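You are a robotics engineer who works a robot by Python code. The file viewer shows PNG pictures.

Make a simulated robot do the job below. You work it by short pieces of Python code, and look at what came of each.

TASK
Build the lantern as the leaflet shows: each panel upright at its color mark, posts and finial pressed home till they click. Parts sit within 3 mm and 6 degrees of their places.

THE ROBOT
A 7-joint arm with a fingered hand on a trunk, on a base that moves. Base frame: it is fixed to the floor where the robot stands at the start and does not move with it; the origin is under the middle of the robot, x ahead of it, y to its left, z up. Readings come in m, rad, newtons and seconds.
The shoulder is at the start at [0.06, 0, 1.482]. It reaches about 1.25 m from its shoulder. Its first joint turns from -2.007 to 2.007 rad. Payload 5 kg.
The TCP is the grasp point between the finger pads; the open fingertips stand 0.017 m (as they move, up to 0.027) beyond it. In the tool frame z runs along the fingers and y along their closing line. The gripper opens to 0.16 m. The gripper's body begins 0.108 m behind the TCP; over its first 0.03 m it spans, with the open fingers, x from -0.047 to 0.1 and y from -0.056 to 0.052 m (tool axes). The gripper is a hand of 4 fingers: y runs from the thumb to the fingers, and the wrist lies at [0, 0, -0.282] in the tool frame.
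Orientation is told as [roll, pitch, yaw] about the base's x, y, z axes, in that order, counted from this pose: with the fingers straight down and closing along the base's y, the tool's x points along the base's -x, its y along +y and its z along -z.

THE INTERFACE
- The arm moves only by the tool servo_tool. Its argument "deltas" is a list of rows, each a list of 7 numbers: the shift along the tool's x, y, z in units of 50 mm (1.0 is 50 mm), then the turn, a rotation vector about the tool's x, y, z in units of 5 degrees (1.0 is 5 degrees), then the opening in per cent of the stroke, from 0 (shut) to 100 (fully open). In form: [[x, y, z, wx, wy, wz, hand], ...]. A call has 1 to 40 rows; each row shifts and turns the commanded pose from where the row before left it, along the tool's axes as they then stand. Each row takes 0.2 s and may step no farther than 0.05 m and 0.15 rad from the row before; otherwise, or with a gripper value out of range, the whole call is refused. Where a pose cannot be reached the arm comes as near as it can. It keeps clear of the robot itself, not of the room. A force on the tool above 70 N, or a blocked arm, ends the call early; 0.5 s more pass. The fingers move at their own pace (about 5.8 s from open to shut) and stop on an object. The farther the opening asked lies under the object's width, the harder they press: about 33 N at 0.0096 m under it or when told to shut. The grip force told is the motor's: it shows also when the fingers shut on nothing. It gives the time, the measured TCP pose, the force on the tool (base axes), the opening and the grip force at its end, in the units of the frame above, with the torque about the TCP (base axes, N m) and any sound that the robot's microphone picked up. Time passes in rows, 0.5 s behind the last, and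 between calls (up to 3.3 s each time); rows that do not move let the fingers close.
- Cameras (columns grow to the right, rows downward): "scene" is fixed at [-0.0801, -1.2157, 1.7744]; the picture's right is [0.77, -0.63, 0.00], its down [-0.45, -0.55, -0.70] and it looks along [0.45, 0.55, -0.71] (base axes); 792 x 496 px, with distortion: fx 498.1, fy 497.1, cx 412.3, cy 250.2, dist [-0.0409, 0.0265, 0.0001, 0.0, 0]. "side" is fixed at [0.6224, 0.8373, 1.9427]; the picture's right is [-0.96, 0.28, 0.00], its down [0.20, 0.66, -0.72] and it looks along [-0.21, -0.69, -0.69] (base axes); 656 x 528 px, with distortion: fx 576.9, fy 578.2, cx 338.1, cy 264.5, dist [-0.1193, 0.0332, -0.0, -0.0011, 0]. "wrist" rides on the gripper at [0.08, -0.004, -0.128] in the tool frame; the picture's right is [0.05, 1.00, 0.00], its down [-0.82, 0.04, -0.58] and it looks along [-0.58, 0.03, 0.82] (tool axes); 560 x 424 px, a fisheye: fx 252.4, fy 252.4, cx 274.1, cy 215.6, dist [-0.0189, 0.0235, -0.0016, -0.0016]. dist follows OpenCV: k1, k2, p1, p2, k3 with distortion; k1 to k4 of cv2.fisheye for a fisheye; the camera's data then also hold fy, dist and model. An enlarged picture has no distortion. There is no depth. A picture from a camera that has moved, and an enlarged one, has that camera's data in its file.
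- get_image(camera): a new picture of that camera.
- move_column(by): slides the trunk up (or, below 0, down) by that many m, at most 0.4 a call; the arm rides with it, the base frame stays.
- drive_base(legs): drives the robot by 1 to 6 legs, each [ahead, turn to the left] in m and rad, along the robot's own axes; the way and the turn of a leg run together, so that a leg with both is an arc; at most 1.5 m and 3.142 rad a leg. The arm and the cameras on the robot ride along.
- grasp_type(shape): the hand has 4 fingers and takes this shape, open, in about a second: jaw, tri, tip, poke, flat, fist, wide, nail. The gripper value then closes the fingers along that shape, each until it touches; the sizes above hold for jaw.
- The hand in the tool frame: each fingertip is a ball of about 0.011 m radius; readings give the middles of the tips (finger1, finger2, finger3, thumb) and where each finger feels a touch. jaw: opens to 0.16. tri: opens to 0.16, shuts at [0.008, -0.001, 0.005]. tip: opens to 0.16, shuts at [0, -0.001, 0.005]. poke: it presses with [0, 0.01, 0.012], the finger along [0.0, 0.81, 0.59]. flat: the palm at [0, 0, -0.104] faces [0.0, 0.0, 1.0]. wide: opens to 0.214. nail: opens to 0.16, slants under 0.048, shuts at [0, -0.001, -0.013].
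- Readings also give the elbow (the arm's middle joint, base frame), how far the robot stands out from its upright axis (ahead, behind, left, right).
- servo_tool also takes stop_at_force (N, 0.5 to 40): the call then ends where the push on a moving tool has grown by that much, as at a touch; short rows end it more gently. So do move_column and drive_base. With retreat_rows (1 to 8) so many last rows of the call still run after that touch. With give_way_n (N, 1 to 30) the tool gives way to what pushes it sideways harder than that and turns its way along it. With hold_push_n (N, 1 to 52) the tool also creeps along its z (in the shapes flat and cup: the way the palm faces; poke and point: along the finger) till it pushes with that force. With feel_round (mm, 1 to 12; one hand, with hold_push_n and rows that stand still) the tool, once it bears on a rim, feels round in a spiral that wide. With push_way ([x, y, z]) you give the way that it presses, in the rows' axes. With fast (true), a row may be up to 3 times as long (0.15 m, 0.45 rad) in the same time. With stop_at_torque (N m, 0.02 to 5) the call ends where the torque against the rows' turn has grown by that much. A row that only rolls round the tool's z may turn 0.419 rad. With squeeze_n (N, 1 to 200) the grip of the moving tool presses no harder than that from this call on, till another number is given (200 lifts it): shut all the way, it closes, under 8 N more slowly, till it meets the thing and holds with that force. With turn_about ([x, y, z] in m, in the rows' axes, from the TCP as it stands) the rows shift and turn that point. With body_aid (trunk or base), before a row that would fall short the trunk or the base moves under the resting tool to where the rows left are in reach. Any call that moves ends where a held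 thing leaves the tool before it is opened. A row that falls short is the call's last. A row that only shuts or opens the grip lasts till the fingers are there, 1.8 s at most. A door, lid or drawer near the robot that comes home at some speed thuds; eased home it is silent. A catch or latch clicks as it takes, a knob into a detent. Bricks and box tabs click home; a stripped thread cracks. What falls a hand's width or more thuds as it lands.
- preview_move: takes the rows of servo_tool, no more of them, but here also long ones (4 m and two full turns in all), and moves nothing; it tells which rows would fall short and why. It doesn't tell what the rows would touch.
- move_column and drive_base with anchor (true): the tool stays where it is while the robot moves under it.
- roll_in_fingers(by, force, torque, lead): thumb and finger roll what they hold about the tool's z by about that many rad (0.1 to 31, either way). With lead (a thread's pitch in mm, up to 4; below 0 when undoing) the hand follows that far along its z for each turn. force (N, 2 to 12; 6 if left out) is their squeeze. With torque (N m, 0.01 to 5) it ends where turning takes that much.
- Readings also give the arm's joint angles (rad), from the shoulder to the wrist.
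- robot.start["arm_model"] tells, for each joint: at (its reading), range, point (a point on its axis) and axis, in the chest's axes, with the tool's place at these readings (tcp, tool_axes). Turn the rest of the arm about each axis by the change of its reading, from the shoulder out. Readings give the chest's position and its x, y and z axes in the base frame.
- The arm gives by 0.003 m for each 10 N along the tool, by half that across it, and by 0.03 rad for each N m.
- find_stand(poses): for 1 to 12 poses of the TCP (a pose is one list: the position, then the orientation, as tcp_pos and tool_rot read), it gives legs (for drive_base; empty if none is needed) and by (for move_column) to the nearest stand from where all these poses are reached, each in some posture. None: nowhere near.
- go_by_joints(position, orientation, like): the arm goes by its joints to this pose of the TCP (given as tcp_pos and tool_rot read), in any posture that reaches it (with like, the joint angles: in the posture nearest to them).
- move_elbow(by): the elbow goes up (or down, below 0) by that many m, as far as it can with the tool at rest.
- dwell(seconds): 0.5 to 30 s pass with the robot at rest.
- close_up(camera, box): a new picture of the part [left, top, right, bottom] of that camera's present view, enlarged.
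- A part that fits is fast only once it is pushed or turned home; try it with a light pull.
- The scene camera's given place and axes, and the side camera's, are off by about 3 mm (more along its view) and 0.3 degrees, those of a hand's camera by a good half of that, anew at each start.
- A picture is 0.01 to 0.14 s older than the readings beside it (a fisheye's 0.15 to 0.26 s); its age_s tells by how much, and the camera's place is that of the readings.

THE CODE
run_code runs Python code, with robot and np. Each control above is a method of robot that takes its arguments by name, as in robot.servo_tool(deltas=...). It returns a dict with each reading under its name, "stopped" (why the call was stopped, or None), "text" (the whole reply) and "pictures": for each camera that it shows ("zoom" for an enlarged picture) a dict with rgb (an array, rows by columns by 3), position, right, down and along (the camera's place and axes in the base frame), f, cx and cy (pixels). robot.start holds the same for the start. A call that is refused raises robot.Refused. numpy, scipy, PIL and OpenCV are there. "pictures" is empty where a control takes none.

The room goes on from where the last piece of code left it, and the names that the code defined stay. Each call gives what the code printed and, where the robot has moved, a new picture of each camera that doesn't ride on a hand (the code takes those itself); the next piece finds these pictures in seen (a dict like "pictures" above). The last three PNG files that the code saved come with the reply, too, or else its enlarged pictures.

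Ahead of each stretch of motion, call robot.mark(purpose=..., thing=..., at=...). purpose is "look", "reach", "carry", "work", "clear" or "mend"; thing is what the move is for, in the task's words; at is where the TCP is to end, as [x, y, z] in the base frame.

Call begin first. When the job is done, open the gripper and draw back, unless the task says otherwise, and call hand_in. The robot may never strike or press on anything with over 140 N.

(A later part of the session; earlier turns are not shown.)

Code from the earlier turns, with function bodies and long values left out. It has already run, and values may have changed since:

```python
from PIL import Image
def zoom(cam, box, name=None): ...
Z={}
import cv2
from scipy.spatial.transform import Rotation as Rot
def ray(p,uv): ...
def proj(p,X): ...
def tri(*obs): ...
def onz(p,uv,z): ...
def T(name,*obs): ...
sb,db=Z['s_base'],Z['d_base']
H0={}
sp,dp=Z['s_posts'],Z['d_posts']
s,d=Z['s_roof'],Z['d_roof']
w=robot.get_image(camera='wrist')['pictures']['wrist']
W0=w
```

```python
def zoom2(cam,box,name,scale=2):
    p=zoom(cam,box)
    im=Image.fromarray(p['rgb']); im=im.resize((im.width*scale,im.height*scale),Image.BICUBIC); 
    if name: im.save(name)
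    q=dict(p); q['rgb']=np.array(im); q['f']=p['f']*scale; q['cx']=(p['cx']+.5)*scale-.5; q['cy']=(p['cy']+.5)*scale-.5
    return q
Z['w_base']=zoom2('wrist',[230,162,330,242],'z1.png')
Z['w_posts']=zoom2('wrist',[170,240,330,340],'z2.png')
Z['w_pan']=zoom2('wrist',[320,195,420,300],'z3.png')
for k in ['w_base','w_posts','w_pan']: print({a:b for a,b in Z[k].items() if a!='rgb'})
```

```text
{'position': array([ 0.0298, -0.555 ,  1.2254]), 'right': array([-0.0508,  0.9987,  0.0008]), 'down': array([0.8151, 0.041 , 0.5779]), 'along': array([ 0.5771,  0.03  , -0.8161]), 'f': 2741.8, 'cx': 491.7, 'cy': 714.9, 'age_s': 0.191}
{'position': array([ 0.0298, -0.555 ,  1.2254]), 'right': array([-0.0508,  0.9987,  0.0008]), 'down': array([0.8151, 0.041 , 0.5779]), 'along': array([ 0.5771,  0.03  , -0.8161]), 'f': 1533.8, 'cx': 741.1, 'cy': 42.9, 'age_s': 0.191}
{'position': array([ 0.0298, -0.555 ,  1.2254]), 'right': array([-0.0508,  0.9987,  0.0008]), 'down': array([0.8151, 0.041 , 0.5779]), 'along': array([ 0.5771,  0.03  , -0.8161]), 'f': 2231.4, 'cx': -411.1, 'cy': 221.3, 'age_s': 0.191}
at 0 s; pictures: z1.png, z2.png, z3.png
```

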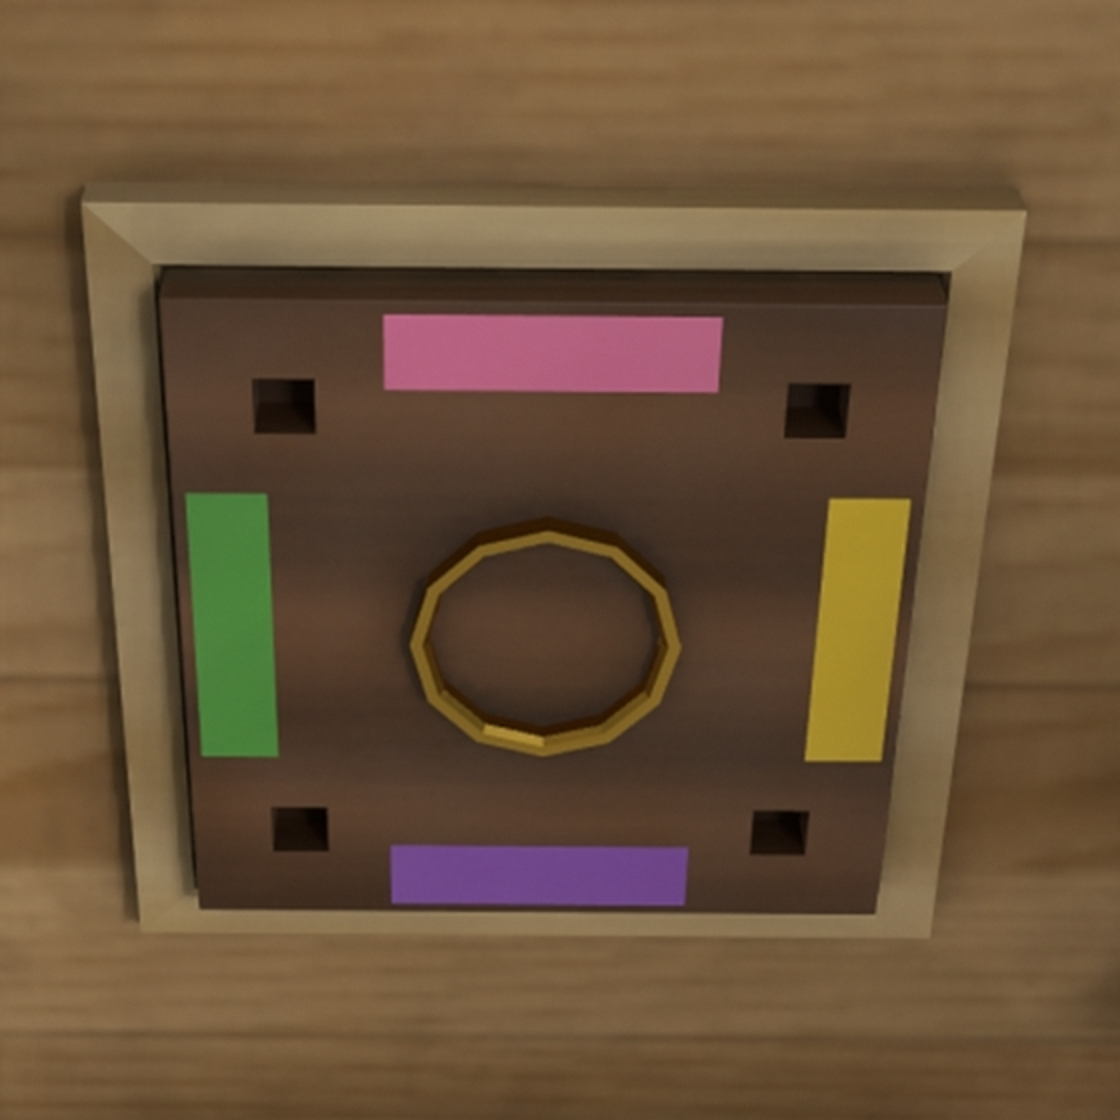

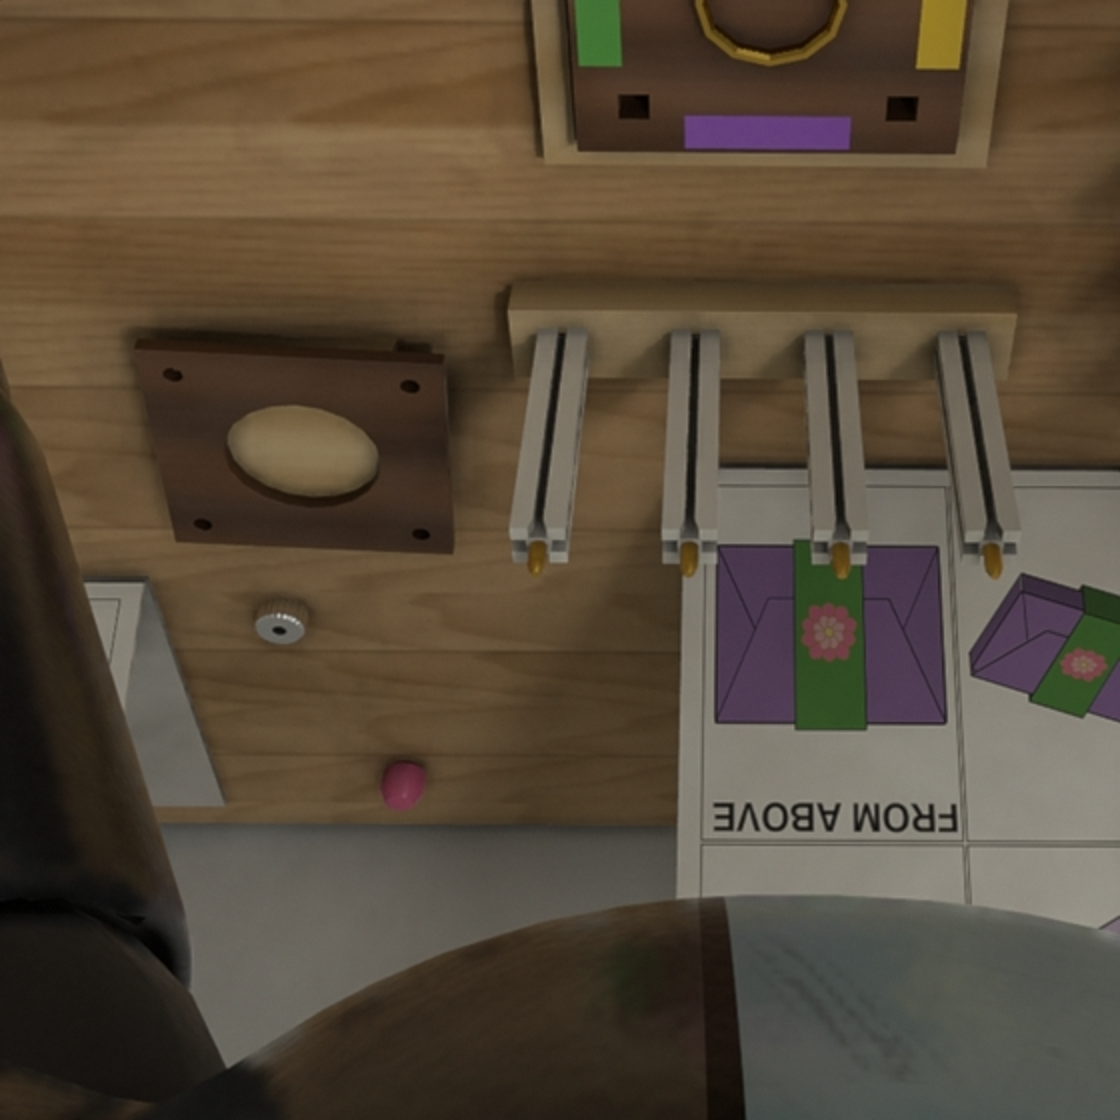

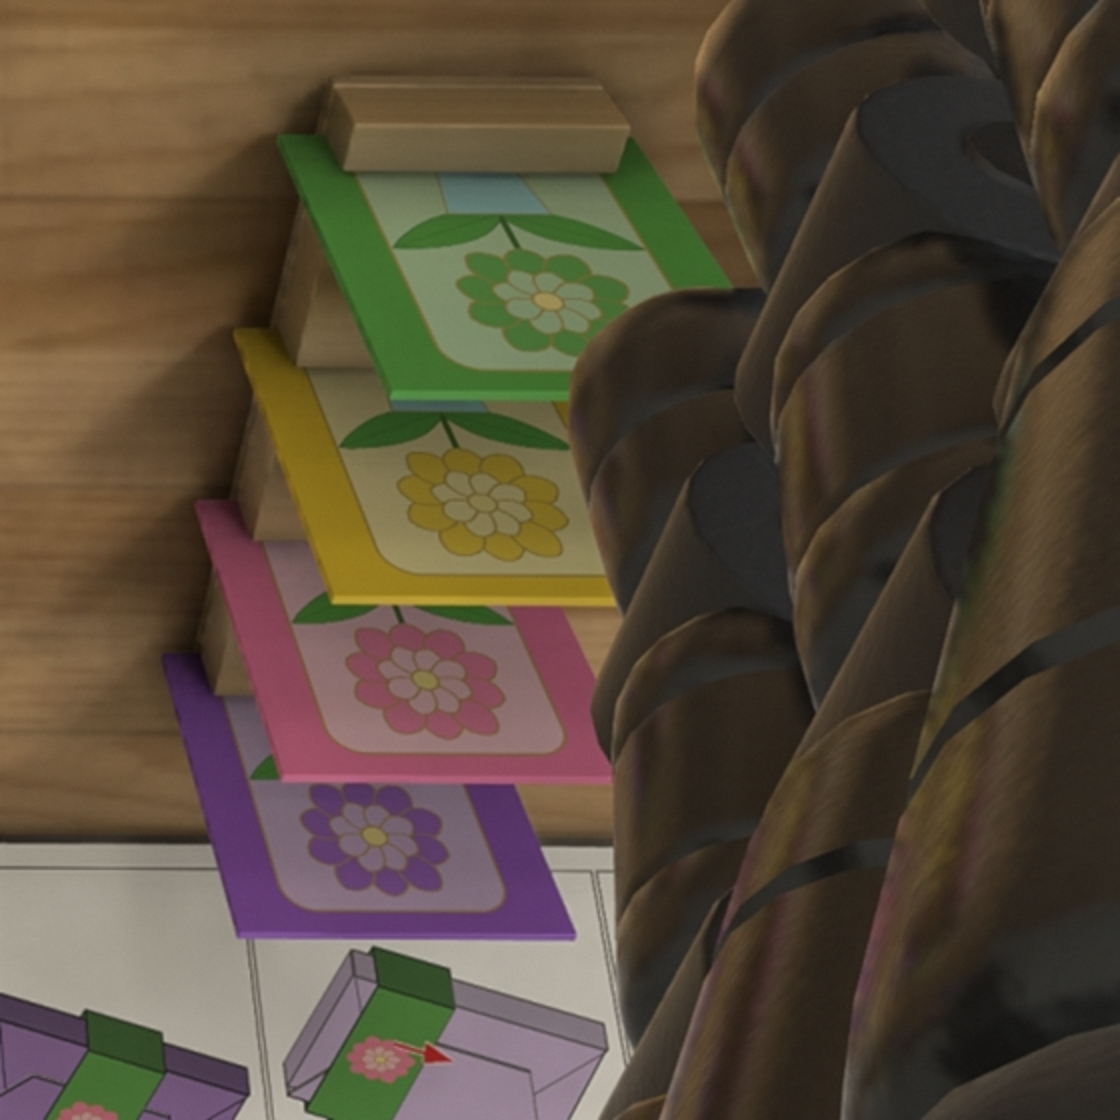

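```python
from scipy.optimize import least_squares
from scipy import ndimage as ndi
def camR(p):
    R=np.stack([p['right'],p['down'],p['along']],1).astype(float)
    u,s,vt=np.linalg.svd(R); return u@vt
CAL={'scene':np.zeros(6),'side':np.zeros(6),'wrist':np.zeros(6)}
def camname(p):
    if np.linalg.norm(np.array(p['position'])-[-0.0801,-1.2157,1.7744])<.02: return 'scene'
    if np.linalg.norm(np.array(p['position'])-[0.6224,0.8373,1.9427])<.02: return 'side'
    return 'wrist'
def cor(p,cal=None):
    if p.get('cor'): return p
    c=(cal or CAL)[camname(p)]
    R=camR(p); q=dict(p); q['position']=np.array(p['position'])+R@c[:3]
    R2=R@Rot.from_rotvec(c[3:]).as_matrix()
    q['right'],q['down'],q['along']=R2.T; q['cor']=True
    return q
def quad_refine(p,pts,w=5):
    im=ndi.gaussian_filter(p['rgb'].astype(float),(0.8,0.8,0)); pts=np.array(pts,float); L=[]
    for i in range(len(pts)):
        a,b=pts[i],pts[(i+1)%len(pts)]; t=(b-a)/np.linalg.norm(b-a); n=np.array([-t[1],t[0]])
        P=[]; ss=np.arange(-w,w+.01,.25)
        for f in np.linspace(.15,.85,25):
            c=a+(b-a)*f; xy=c+ss[:,None]*n
            v=np.stack([ndi.map_coordinates(im[...,k],[xy[:,1],xy[:,0]],order=1) for k in range(3)],1)
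            g=np.linalg.norm(np.gradient(v,axis=0),axis=1); g=np.clip(g-.5*g.max(),0,None)
            P.append(c+n*(g@ss)/(g.sum()+1e-9))
        vx,vy,x0,y0=cv2.fitLine(np.array(P,np.float32),cv2.DIST_HUBER,0.5,.01,.01).ravel()
        L.append(np.cross([x0,y0,1],[x0+vx*100,y0+vy*100,1]))
    out=[]
    for i in range(len(pts)):
        x=np.cross(L[i-1],L[i]); out.append(x[:2]/x[2])
    return np.array(out)
OBS=[] # (name,pic,uv,sigma_px)
def add(n,p,uv,s=1.0): OBS.append((n,{k:v for k,v in p.items() if k!='rgb'},np.array(uv,float),s))
wb=Z['w_base']
marks_w={'pink':[(383,314),(722,317),(718,392),(385,389)],'green':[(185,493),(267,493),(278,756),(202,756)],'yellow':[(829,499),(910,499),(882,761),(805,761)],'purple':[(391,845),(688,848),(685,905),(392,903)]}
for n,q in marks_w.items():
    q=quad_refine(wb,q,6)
    X=np.array([onz(wb,u,0.8215) for u in q])
    for i in range(4): add(n+str(i),wb,q[i],.7)
    for pic,hs in ((sb,[(397,97),(535.5,224.5),(353.5,346),(218,210)]),(db,[(243.5,338.5),(172.5,186.5),(410,136),(489,284.5)])):
        Hm=cv2.getPerspectiveTransform(np.float32([(779.5,832.5),(300.5,829),(284.5,406),(817,410.5)]),np.float32(hs))
        u=cv2.perspectiveTransform(q[None].astype(np.float32),Hm)[0]; u2=quad_refine(pic,u,3.5)
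        print(n,np.abs(u2-u).max())
        for i in range(4): add(n+str(i),pic,u2[i],.5)
wp=Z['w_posts']
for i,(a,b,c) in enumerate([((246,35),(351,257),(994,575)),((325,97),(322,185),(842,576)),((407.5,162),(294,117),(689,575)),((493.5,230),(267,51),(535,572))]):
    add('tip%d'%i,sp,a,1.5);add('tip%d'%i,dp,b,1.5);add('tip%d'%i,wp,c,2)
s,d=Z['s_roof'],Z['d_roof']
for n,a,b,c in [('rh++',(370,104.5),(183,354),(421.5,534)),('rh+-',(547,257),(147.5,177.5),(203,524)),('rh--',(357,385),(442,131.5),(172.5,375)),('rh-+',(182,222.5),(487.5,304),(409.5,386))]:
    add(n,s,a);add(n,d,b);add(n,wp,c)
s,d=Z['s_pan'],Z['d_pan']; wq=Z['w_pan']
for n,a,b,a2,b2,c,c2 in [('Pgreen',(164,196),(530,153),(274,293),(473,43),None,(393,395)),('Pyellow',(277,136),(406,180),(388,231),(354,68),None,(332,600)),('Ppink',(384,78),(282,208),(497,170),(233,96),None,(282,778)),('Ppurple',(488,23),(155,237),(601,112),(109,122),(575,936),(238,935))]:
    add(n+'+',s,a,1.5);add(n+'+',d,b,1.5);add(n+'-',s,a2,1.5);add(n+'-',d,b2,1.5);add(n+'-',wq,c2,1.5)
    if c: add(n+'+',wq,c,1.5)
add('nut1',s,(375,136));add('nut1',d,(274.5,447.5))
add('nut2',Z['s_roof'],(675,124));add('nut2',wp,(279.5,630.5))
add('fin',Z['s_fin'],(419,214),2);add('fin',Z['d_fin'],(310,233),2)
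Z['w_cap']=zoom2('wrist',[505,200,550,245],'z1.png')
Z['s_far']=zoom('scene',[145,103,205,148],'z2.png')
Z['d_far']=zoom('side',[425,455,505,527],'z3.png')
```

```text
pink 1.2451740869768173
pink 0.31118844379744814
green 0.9160364195917055
green 2.3070863191570368
yellow 0.9327233745808314
yellow 0.6294687725136896
purple 1.2212406993018021
purple 0.7162023002999831
at 0 s; pictures: z1.png, z2.png, z3.png
```

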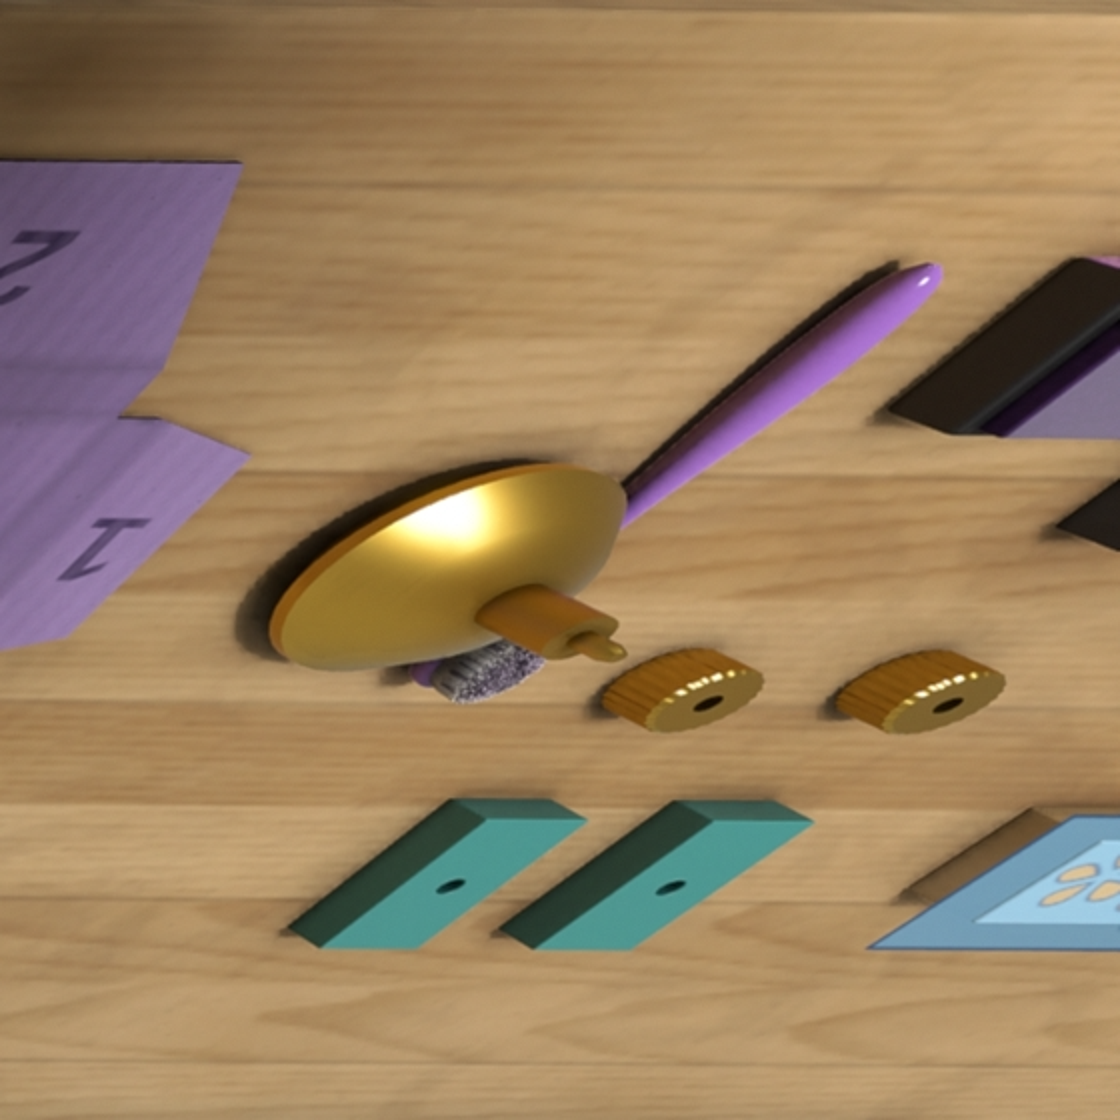

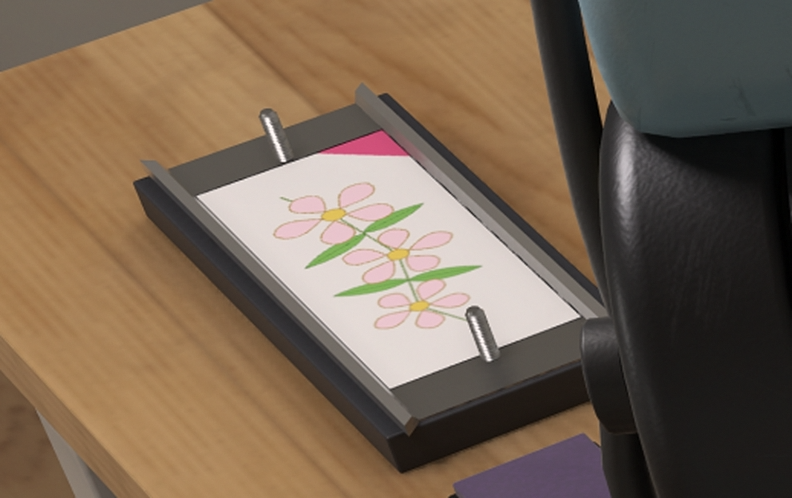

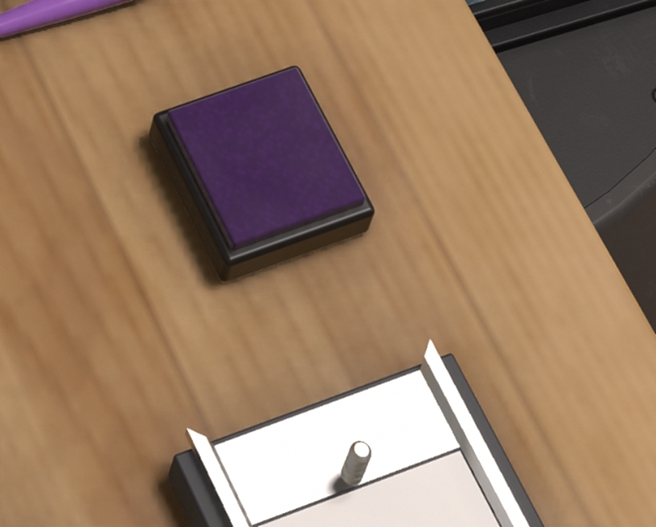

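```python
add('stud',Z['s_far'],(475,311),1.5);add('stud',Z['d_far'],(361.5,449),1.5)
add('captip',Z['d_cap'],(304.5,171),1.5);add('captip',Z['w_cap'],(620,654),4)
add('rail',Z['s_far'],(411,433),2);add('rail',Z['d_far'],(430,340),2)
OBS=[o for o in OBS if o[0]!='rail']
EXTRA=[] # functions of point dict -> residual list
MARKS=[c+str(i) for c in ('pink','green','yellow','purple') for i in range(4)]
def solveBA(verbose=True, pose_sig=(0.0003,0.0007)):
    global CAL,PT
    names=sorted({o[0] for o in OBS}); idx={n:i for i,n in enumerate(names)}
    X0=np.array([tri(*[(cor(o[1]),o[2]) for o in OBS if o[0]==n])[0] for n in names])
    keys=[];pre=[]
    for n,p,uv,s in OBS:
        cn=camname(p); k=-1
        if cn=='wrist':
            kk=tuple(np.round(p['position'],4))
            if kk not in keys: keys.append(kk)
            k=keys.index(kk)
        pre.append((idx[n],['scene','side','wrist'].index(cn),k,camR(p),np.array(p['position']),np.array([(uv[0]-p['cx'])/p['f'],(uv[1]-p['cy'])/p['f']]),s/p['f']))
    I,C,Kk,Rm,Pm,N,S=[np.array(a) for a in zip(*pre)]
    nk=len(keys)
    def f(x):
        cal=x[:18].reshape(3,6); pe=np.vstack([x[18:18+6*nk].reshape(nk,6),np.zeros((1,6))]); X=x[18+6*nk:].reshape(-1,3)
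        c=cal[C]+pe[Kk]
        v=np.einsum('nji,nj->ni',Rm,X[I]-Pm)-c[:,:3]
        v=Rot.from_rotvec(c[:,3:]).inv().apply(v)
        r=((v[:,:2]/v[:,2:]-N)/S[:,None]).ravel()
        sg=np.array([.003,.003,.005,.0045,.0045,.0045])
        pr=np.concatenate([cal[0]/sg,cal[1]/sg,cal[2]/(sg*.55),(pe[:-1]/np.repeat(pose_sig,3)).ravel()])
        P={n:X[idx[n]] for n in names}
        zz=np.array([P[m][2] for m in MARKS]); ex=list((zz-zz.mean())/.0002)
        zz=np.array([P['tip%d'%i][2] for i in range(4)]); ex+=list((zz-zz.mean())/.0003)
        zz=np.array([P[n][2] for n in names if n[0]=='P']); ex+=list((zz-zz.mean())/.0003)
        ex.append((P['nut1'][2]-P['nut2'][2])/.0002)
        for g in EXTRA: ex+=list(g(P))
        return np.concatenate([r,pr,ex])
    x0=np.concatenate([CAL['scene'],CAL['side'],CAL['wrist'],np.zeros(6*nk),X0.ravel()])
    s=least_squares(f,x0,x_scale=.001,loss='soft_l1',f_scale=2)
    x=s.x; CAL={'scene':x[:6],'side':x[6:12],'wrist':x[12:18]}; X=x[18+6*nk:].reshape(-1,3); PT={n:X[idx[n]] for n in names}
    cov=np.linalg.inv(s.jac.T@s.jac); sd=np.sqrt(np.diag(cov))
    if verbose:
        for k in CAL: print(k,CAL[k][:3]*1000,np.degrees(CAL[k][3:]))
        print('pose err',(x[18:18+6*nk].reshape(nk,6)*1000).round(2))
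        r=s.fun[:2*len(OBS)].reshape(-1,2); print('rms',np.sqrt((r**2).mean()))
        for o,rr in zip(OBS,r):
            if np.abs(rr).max()>2.5: print('  out',o[0],camname(o[1]),rr)
        print('sd of pink0 mm',sd[18+6*nk:].reshape(-1,3)[idx['pink0']]*1000)
solveBA()
for n in PT: print(n,PT[n])
```

```text
scene [-0.5482  3.0735 -3.3911] [-0.0621 -0.1623  0.0004]
side [-1.2446 -1.8661  0.2183] [-0.1806  0.0527  0.0483]
wrist [1.0464 0.3595 0.8429] [ 0.1013  0.0772 -0.0954]
pose err [[ 0.03  0.01  0.01  0.13  0.1  -0.13]]
rms 0.49284927981326004
sd of pink0 mm [1.7834 1.6835 2.3721]
Pgreen+ [ 0.2936 -0.3062  0.8926]
Pgreen- [ 0.2975 -0.3839  0.8926]
Ppink+ [ 0.4034 -0.302   0.8927]
Ppink- [ 0.4071 -0.3798  0.8926]
Ppurple+ [ 0.4581 -0.2986  0.8927]
Ppurple- [ 0.4619 -0.3776  0.8926]
Pyellow+ [ 0.3488 -0.3044  0.8927]
Pyellow- [ 0.3523 -0.3823  0.8927]
captip [0.3172 0.2865 0.8462]
fin [ 0.7904 -0.6842  0.8174]
green0 [ 0.2738 -0.5935  0.8171]
green1 [ 0.2732 -0.5794  0.8169]
green2 [ 0.3292 -0.577   0.8169]
green3 [ 0.3298 -0.5912  0.8171]
nut1 [ 0.4243 -0.2464  0.8096]
nut2 [ 0.6597 -0.7297  0.8096]
pink0 [ 0.2379 -0.5605  0.8169]
pink1 [ 0.2355 -0.5044  0.8169]
pink2 [ 0.2496 -0.5038  0.8169]
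pink3 [ 0.252  -0.5598  0.8169]
purple0 [ 0.3488 -0.5557  0.8169]
purple1 [ 0.3463 -0.4997  0.8169]
purple2 [ 0.3607 -0.499   0.8169]
purple3 [ 0.3629 -0.5551  0.8169]
rh++ [ 0.5738 -0.6583  0.8194]
rh+- [ 0.5718 -0.7483  0.8194]
rh-+ [ 0.4839 -0.6566  0.8195]
rh-- [ 0.4821 -0.7465  0.8194]
stud [0.2505 0.4845 0.8316]
tip0 [ 0.4554 -0.4484  0.9168]
tip1 [ 0.4577 -0.498   0.9169]
tip2 [ 0.46   -0.5476  0.9168]
tip3 [ 0.462  -0.5976  0.9167]
yellow0 [ 0.2691 -0.4826  0.8169]
yellow1 [ 0.2685 -0.4685  0.8169]
yellow2 [ 0.3245 -0.4661  0.8169]
yellow3 [ 0.3251 -0.4801  0.8169]
at 0 s; pictures: none, as the robot has not moved
```

```python
def TC(name,*obs): return T(name,*[(cor(p),uv) for p,uv in obs])
S0=robot.start['pictures']['scene'];D0=robot.start['pictures']['side']
TC('env top -y',(S0,(484,160)),(D0,(168,165)))
TC('env top +y',(S0,(379,100)),(D0,(184,236)))
TC('env bot +y',(S0,(345,188)),(D0,(266,324)))
print('env bot -y',onz(cor(S0),(438,263),0.802))
TC('lant top +y',(S0,(586,194)),(D0,(131,126)))
TC('lant top -y',(S0,(776,299)),(D0,(125,70)))
TC('lant bot +y',(S0,(528,299)),(D0,(195,184)))
R0=np.diag([-1.,1,-1])
def Rof(rpy): return Rot.from_euler('xyz',rpy).as_matrix()@R0
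def rpyof(R): return Rot.from_matrix(R@R0.T).as_euler('xyz')
def Ryaw(deg): return Rof([0,0,np.radians(deg)])
ST=dict(robot.start); GRIP=100.
def upd(r,show=True):
    global ST
    ST=r
    if show:
        print('t',r['time_s'],'tcp',r['tcp_pos'],'rot',np.degrees(r['tool_rot']).round(2),'F',r['contact_force'],'Tq',r['wrist_torque'],'w',r['grip_width'],'gf',r['grasp_force'],'stop',r['stopped'])
        known={'stopped','text','time_s','tcp_pos','tool_rot','contact_force','wrist_torque','grip_width','grasp_force','shape','fingertips','joint angles','elbow','trunk travel left (down, up)','robot x, y, heading','stands out','chest position','chest axes','pictures'}
        for k in r:
            if k not in known: print('   ',k,':',r[k])
    return r
def pose(): return np.array(ST['tcp_pos'],float),Rof(ST['tool_rot'])
def pct(w): return float(np.clip(w/0.16*100,0,100))
def rows_from(poses,grips,start=None):
    p,R=start or pose(); rows=[]
    for (q,Q),g in zip(poses,grips):
        d=R.T@(q-p)/0.05; w=np.degrees(Rot.from_matrix(R.T@Q).as_rotvec())/5
        rows.append([*map(float,d),*map(float,w),float(g)]); p,R=q,Q
    return rows
def plan(way,R1=None,grip=None,v=0.2,nmin=2,blend=0.03,rot_span=(0,1),grip_from=0.,start=None,acc=0.35):
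    """flowing path through way points with rounded corners and eased speed"""
    p0,Ra=start or pose(); R1=Ra if R1 is None else R1
    P=[p0]+[np.array(w,float) for w in way]; pts=[P[0]]
    for i in range(1,len(P)-1):
        a,b,c=P[i-1],P[i],P[i+1]; la,lc=np.linalg.norm(a-b),np.linalg.norm(c-b)
        A=b+(a-b)/la*min(blend,la*.5); C=b+(c-b)/lc*min(blend,lc*.5)
        pts+=[(1-t)**2*A+2*t*(1-t)*b+t*t*C for t in np.linspace(0,1,12)]
    pts.append(P[-1]); pts=np.array(pts); s=np.r_[0,np.cumsum(np.linalg.norm(np.diff(pts,axis=0),axis=1)+1e-12)]; L=s[-1]
    rv=Rot.from_matrix(Ra.T@R1).as_rotvec()
    n=max(nmin,int(np.ceil(max(1.5*L/v,np.sqrt(6*L/acc))/0.2)))
    g1=GRIP if grip is None else grip
    while True:
        t=np.arange(1,n+1)/n; u=3*t**2-2*t**3
        ur=np.clip((u-rot_span[0])/(rot_span[1]-rot_span[0]),0,1)
        poses=[(np.array([np.interp(x*L,s,pts[:,k]) for k in range(3)]),Ra@Rot.from_rotvec(rv*y).as_matrix()) for x,y in zip(u,ur)]
        rows=rows_from(poses,[g1 if x>=grip_from else GRIP for x in u],(p0,Ra)); a=np.array(rows)
        if np.linalg.norm(a[:,:3],axis=1).max()<.98 and np.radians(5*np.linalg.norm(a[:,3:6],axis=1).max())<.145: return rows
        n+=1
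def run(rows,show=True,**kw):
    global GRIP
    for i in range(0,len(rows),40):
        r=robot.servo_tool(deltas=rows[i:i+40],**kw); GRIP=rows[i:i+40][-1][6]; upd(r,show)
        if r['stopped']: break
    return r
YAW=np.degrees(np.arctan2(*(PT['purple2']+PT['purple3']-PT['pink0']-PT['pink1'])[[1,0]])); print('yaw',YAW)
rows=plan([[PT['tip0'][0],PT['tip0'][1],0.965]],Ryaw(90+YAW),pct(0.045),nmin=21)
print(len(rows)); print(robot.preview_move(deltas=rows)['text'])
print(robot.find_stand(poses=[[0.3172,0.2865,0.835,0,0,1.6],[0.79,-0.684,0.815,0,0,0.0],[0.79,-0.684,0.815,0,0,1.57],[0.3,-0.53,0.83,0,0,1.6],[0.3,-0.53,1.05,0,0,0.04],[0.345,-0.23,0.82,0,0,1.6]])['text'])
```

```text
env top -y [ 0.6948 -0.541   1.0627] res mm [-0.1  0.1 -0.1]
env top +y [ 0.6628 -0.1787  1.0942] res mm [15.  -5.5  7.6]
env bot +y [ 0.5286 -0.1318  0.8094] res mm [-1.   0.3 -0.2]
env bot -y [ 0.5466 -0.5523  0.802 ]
lant top +y [ 0.7855 -0.782   1.0628] res mm [ 2.2 -0.9  2.1]
lant top -y [ 0.8017 -1.1975  1.0618] res mm [-0.7  0.3 -0.8]
lant bot +y [ 0.6347 -0.7925  0.8099] res mm [ 0.9 -0.4  0.5]
yaw 2.474474377307692
21
every row is in reach
fingertips at the last pose, as now bent (base frame): [[0.367, -0.482, 0.958], [0.365, -0.452, 0.958], [0.364, -0.422, 0.958], [0.547, -0.444, 0.961]]
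legs: [[0.0, -0.983], [0.2704, 0.0], [0.0, 1.244]]
by: 0.0
at 0 s; pictures: scene, side
```

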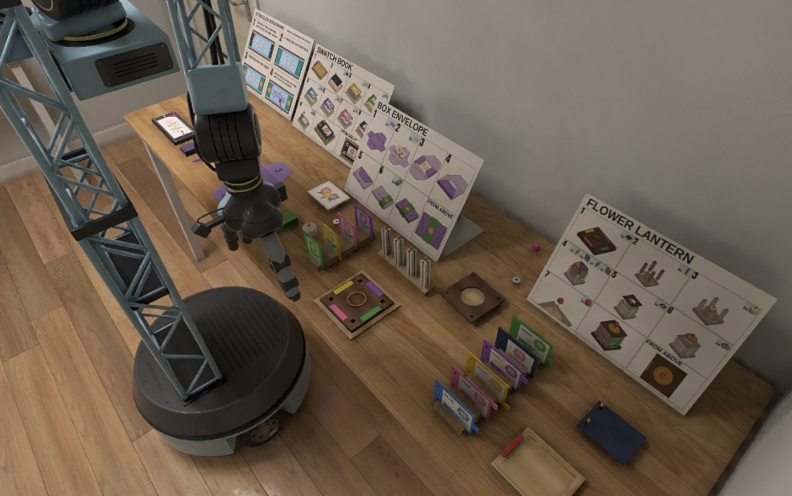

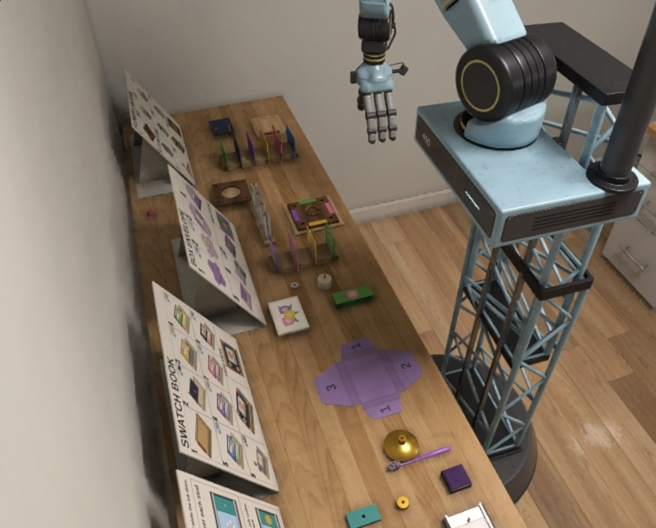

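```python
tgt=[float(PT['tip0'][0]),float(PT['tip0'][1]),0.955]
robot.mark(purpose='reach',thing='first post',at=[tgt[0],tgt[1],0.893])
r=upd(robot.grasp_type(shape='tip')); print(r['fingertips'])
r=run(plan([[tgt[0]-0.02,tgt[1],1.0],tgt],Ryaw(90+YAW),pct(0.045),nmin=20,blend=0.05,rot_span=(0,.9)))
print(r['text'])
w=robot.get_image(camera='wrist')['pictures']['wrist']
Image.fromarray(w['rgb']).resize((1120,848),Image.LANCZOS).save('z1.png')
print({a:b for a,b in w.items() if a!='rgb'})
```

```text
t 0.9 tcp [0.1106, -0.5503, 1.0953] rot [0. 0. 0.] F [0.3, -0.7, -0.3] Tq [0.0, 0.03, 0.0] w 0.1598 gf 0.1 stop None
[[0.0302, 0.122, -0.0126], [0.0001, 0.0905, 0.0066], [-0.0303, 0.1218, -0.0128], [0.0, -0.0936, 0.0045]]
t 5.3 tcp [0.4557, -0.4487, 0.9565] rot [ 0.23  0.06 92.53] F [-0.9, -0.1, 0.7] Tq [-0.01, -0.03, 0.03] w 0.0449 gf 0.0 stop None
    joints allow a turn about the tool's z of : [1.745, -6.283]
time_s: 5.3
tcp_pos: [0.4557, -0.4487, 0.9565]
tool_rot: [0.004, 0.001, 1.615]
contact_force: [-0.9, -0.1, 0.7]
wrist_torque: [-0.01, -0.03, 0.03]
grip_width: 0.0449
grasp_force: 0.0
shape: tip
fingertips: [[0.0293, 0.1242, -0.0143], [0.0001, 0.033, 0.0057], [-0.0298, 0.1248, -0.0141], [-0.0004, -0.0353, 0.0039]]
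joint angles: [0.819, 1.08, -0.035, 1.852, 0.136, 0.215, 2.128]
elbow: [0.375, -0.3371, 1.6792]
joints allow a turn about the tool's z of: [1.745, -6.283]
trunk travel left (down, up): [-0.837, 0.153]
robot x, y, heading: [0.0013, -0.0015, 0.0]
stands out: [0.542, 0.31, 0.35, 0.556]
chest position: [-0.0004, -0.0003, 1.4828]
chest axes: [[1.0, 0.0, 0.0], [0.0, 1.0, 0.0003], [0.0, -0.0003, 1.0]]
{'position': array([ 0.4632, -0.5293,  1.0843]), 'right': array([-0.9952, -0.0975,  0.0025]), 'down': array([-0.0781,  0.8118,  0.5786]), 'along': array([-0.0583,  0.5756, -0.8157]), 'f': 252.4, 'cx': 274.1, 'cy': 215.6, 'fy': 252.4, 'dist': array([-0.0189,  0.0235, -0.0016, -0.0016]), 'model': 'fisheye', 'age_s': 0.208}
at 5 s; pictures: scene, side, z1.png
```

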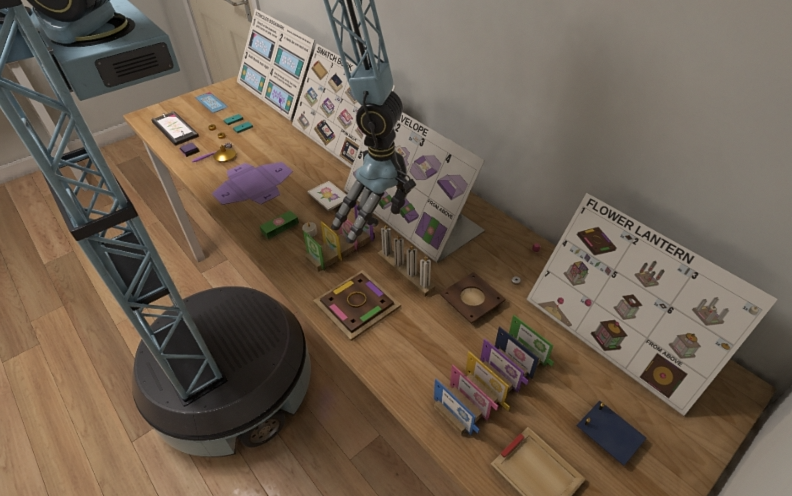

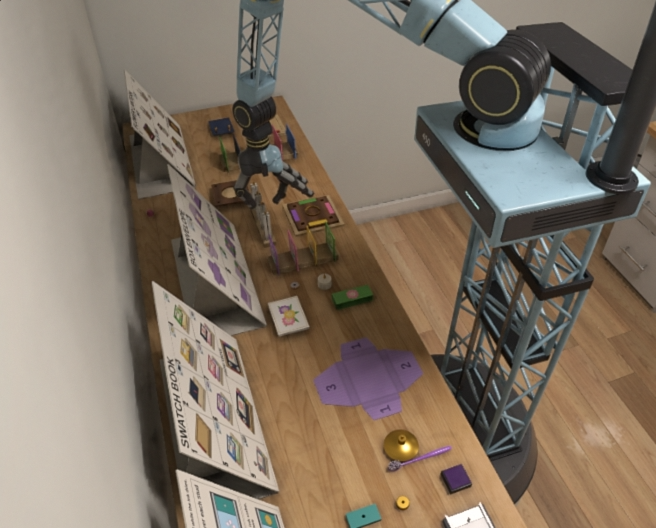

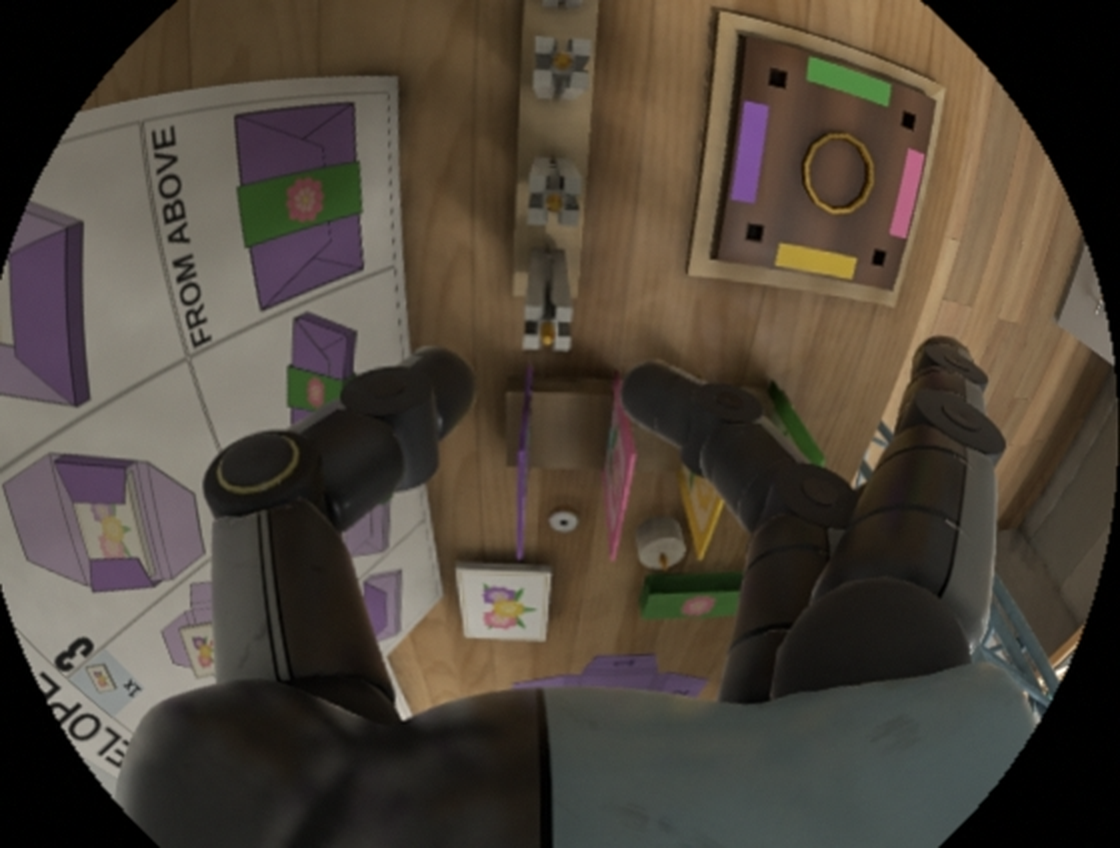

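```python
LOG=[]
def logpose(w):
    p,R=pose(); Rc=camR(w); LOG.append((p,R,np.array(w['position']),Rc,ST['joint angles']))
    print('cam in tool',R.T@(w['position']-p),np.degrees(Rot.from_matrix(R.T@Rc).as_rotvec()))
logpose(w)
print('start:',R0.T@(W0['position']-np.array(robot.start['tcp_pos'])),np.degrees(Rot.from_matrix(R0.T@camR(W0)).as_rotvec()))
Z['w1_base']=zoom2('wrist',[350,10,470,150],'z1.png')
Z['w1_posts']=zoom2('wrist',[235,10,320,185],'z2.png')
Z['w1_pan']=zoom2('wrist',[250,175,370,295],'z3.png')
```

```text
cam in tool [ 0.081  -0.0034 -0.1277] [-28.1828 -26.8513  83.9019]
start: [ 0.0807 -0.0047 -0.1301] [-28.1873 -26.723   84.1033]
at 5 s; pictures: z1.png, z2.png, z3.png
```

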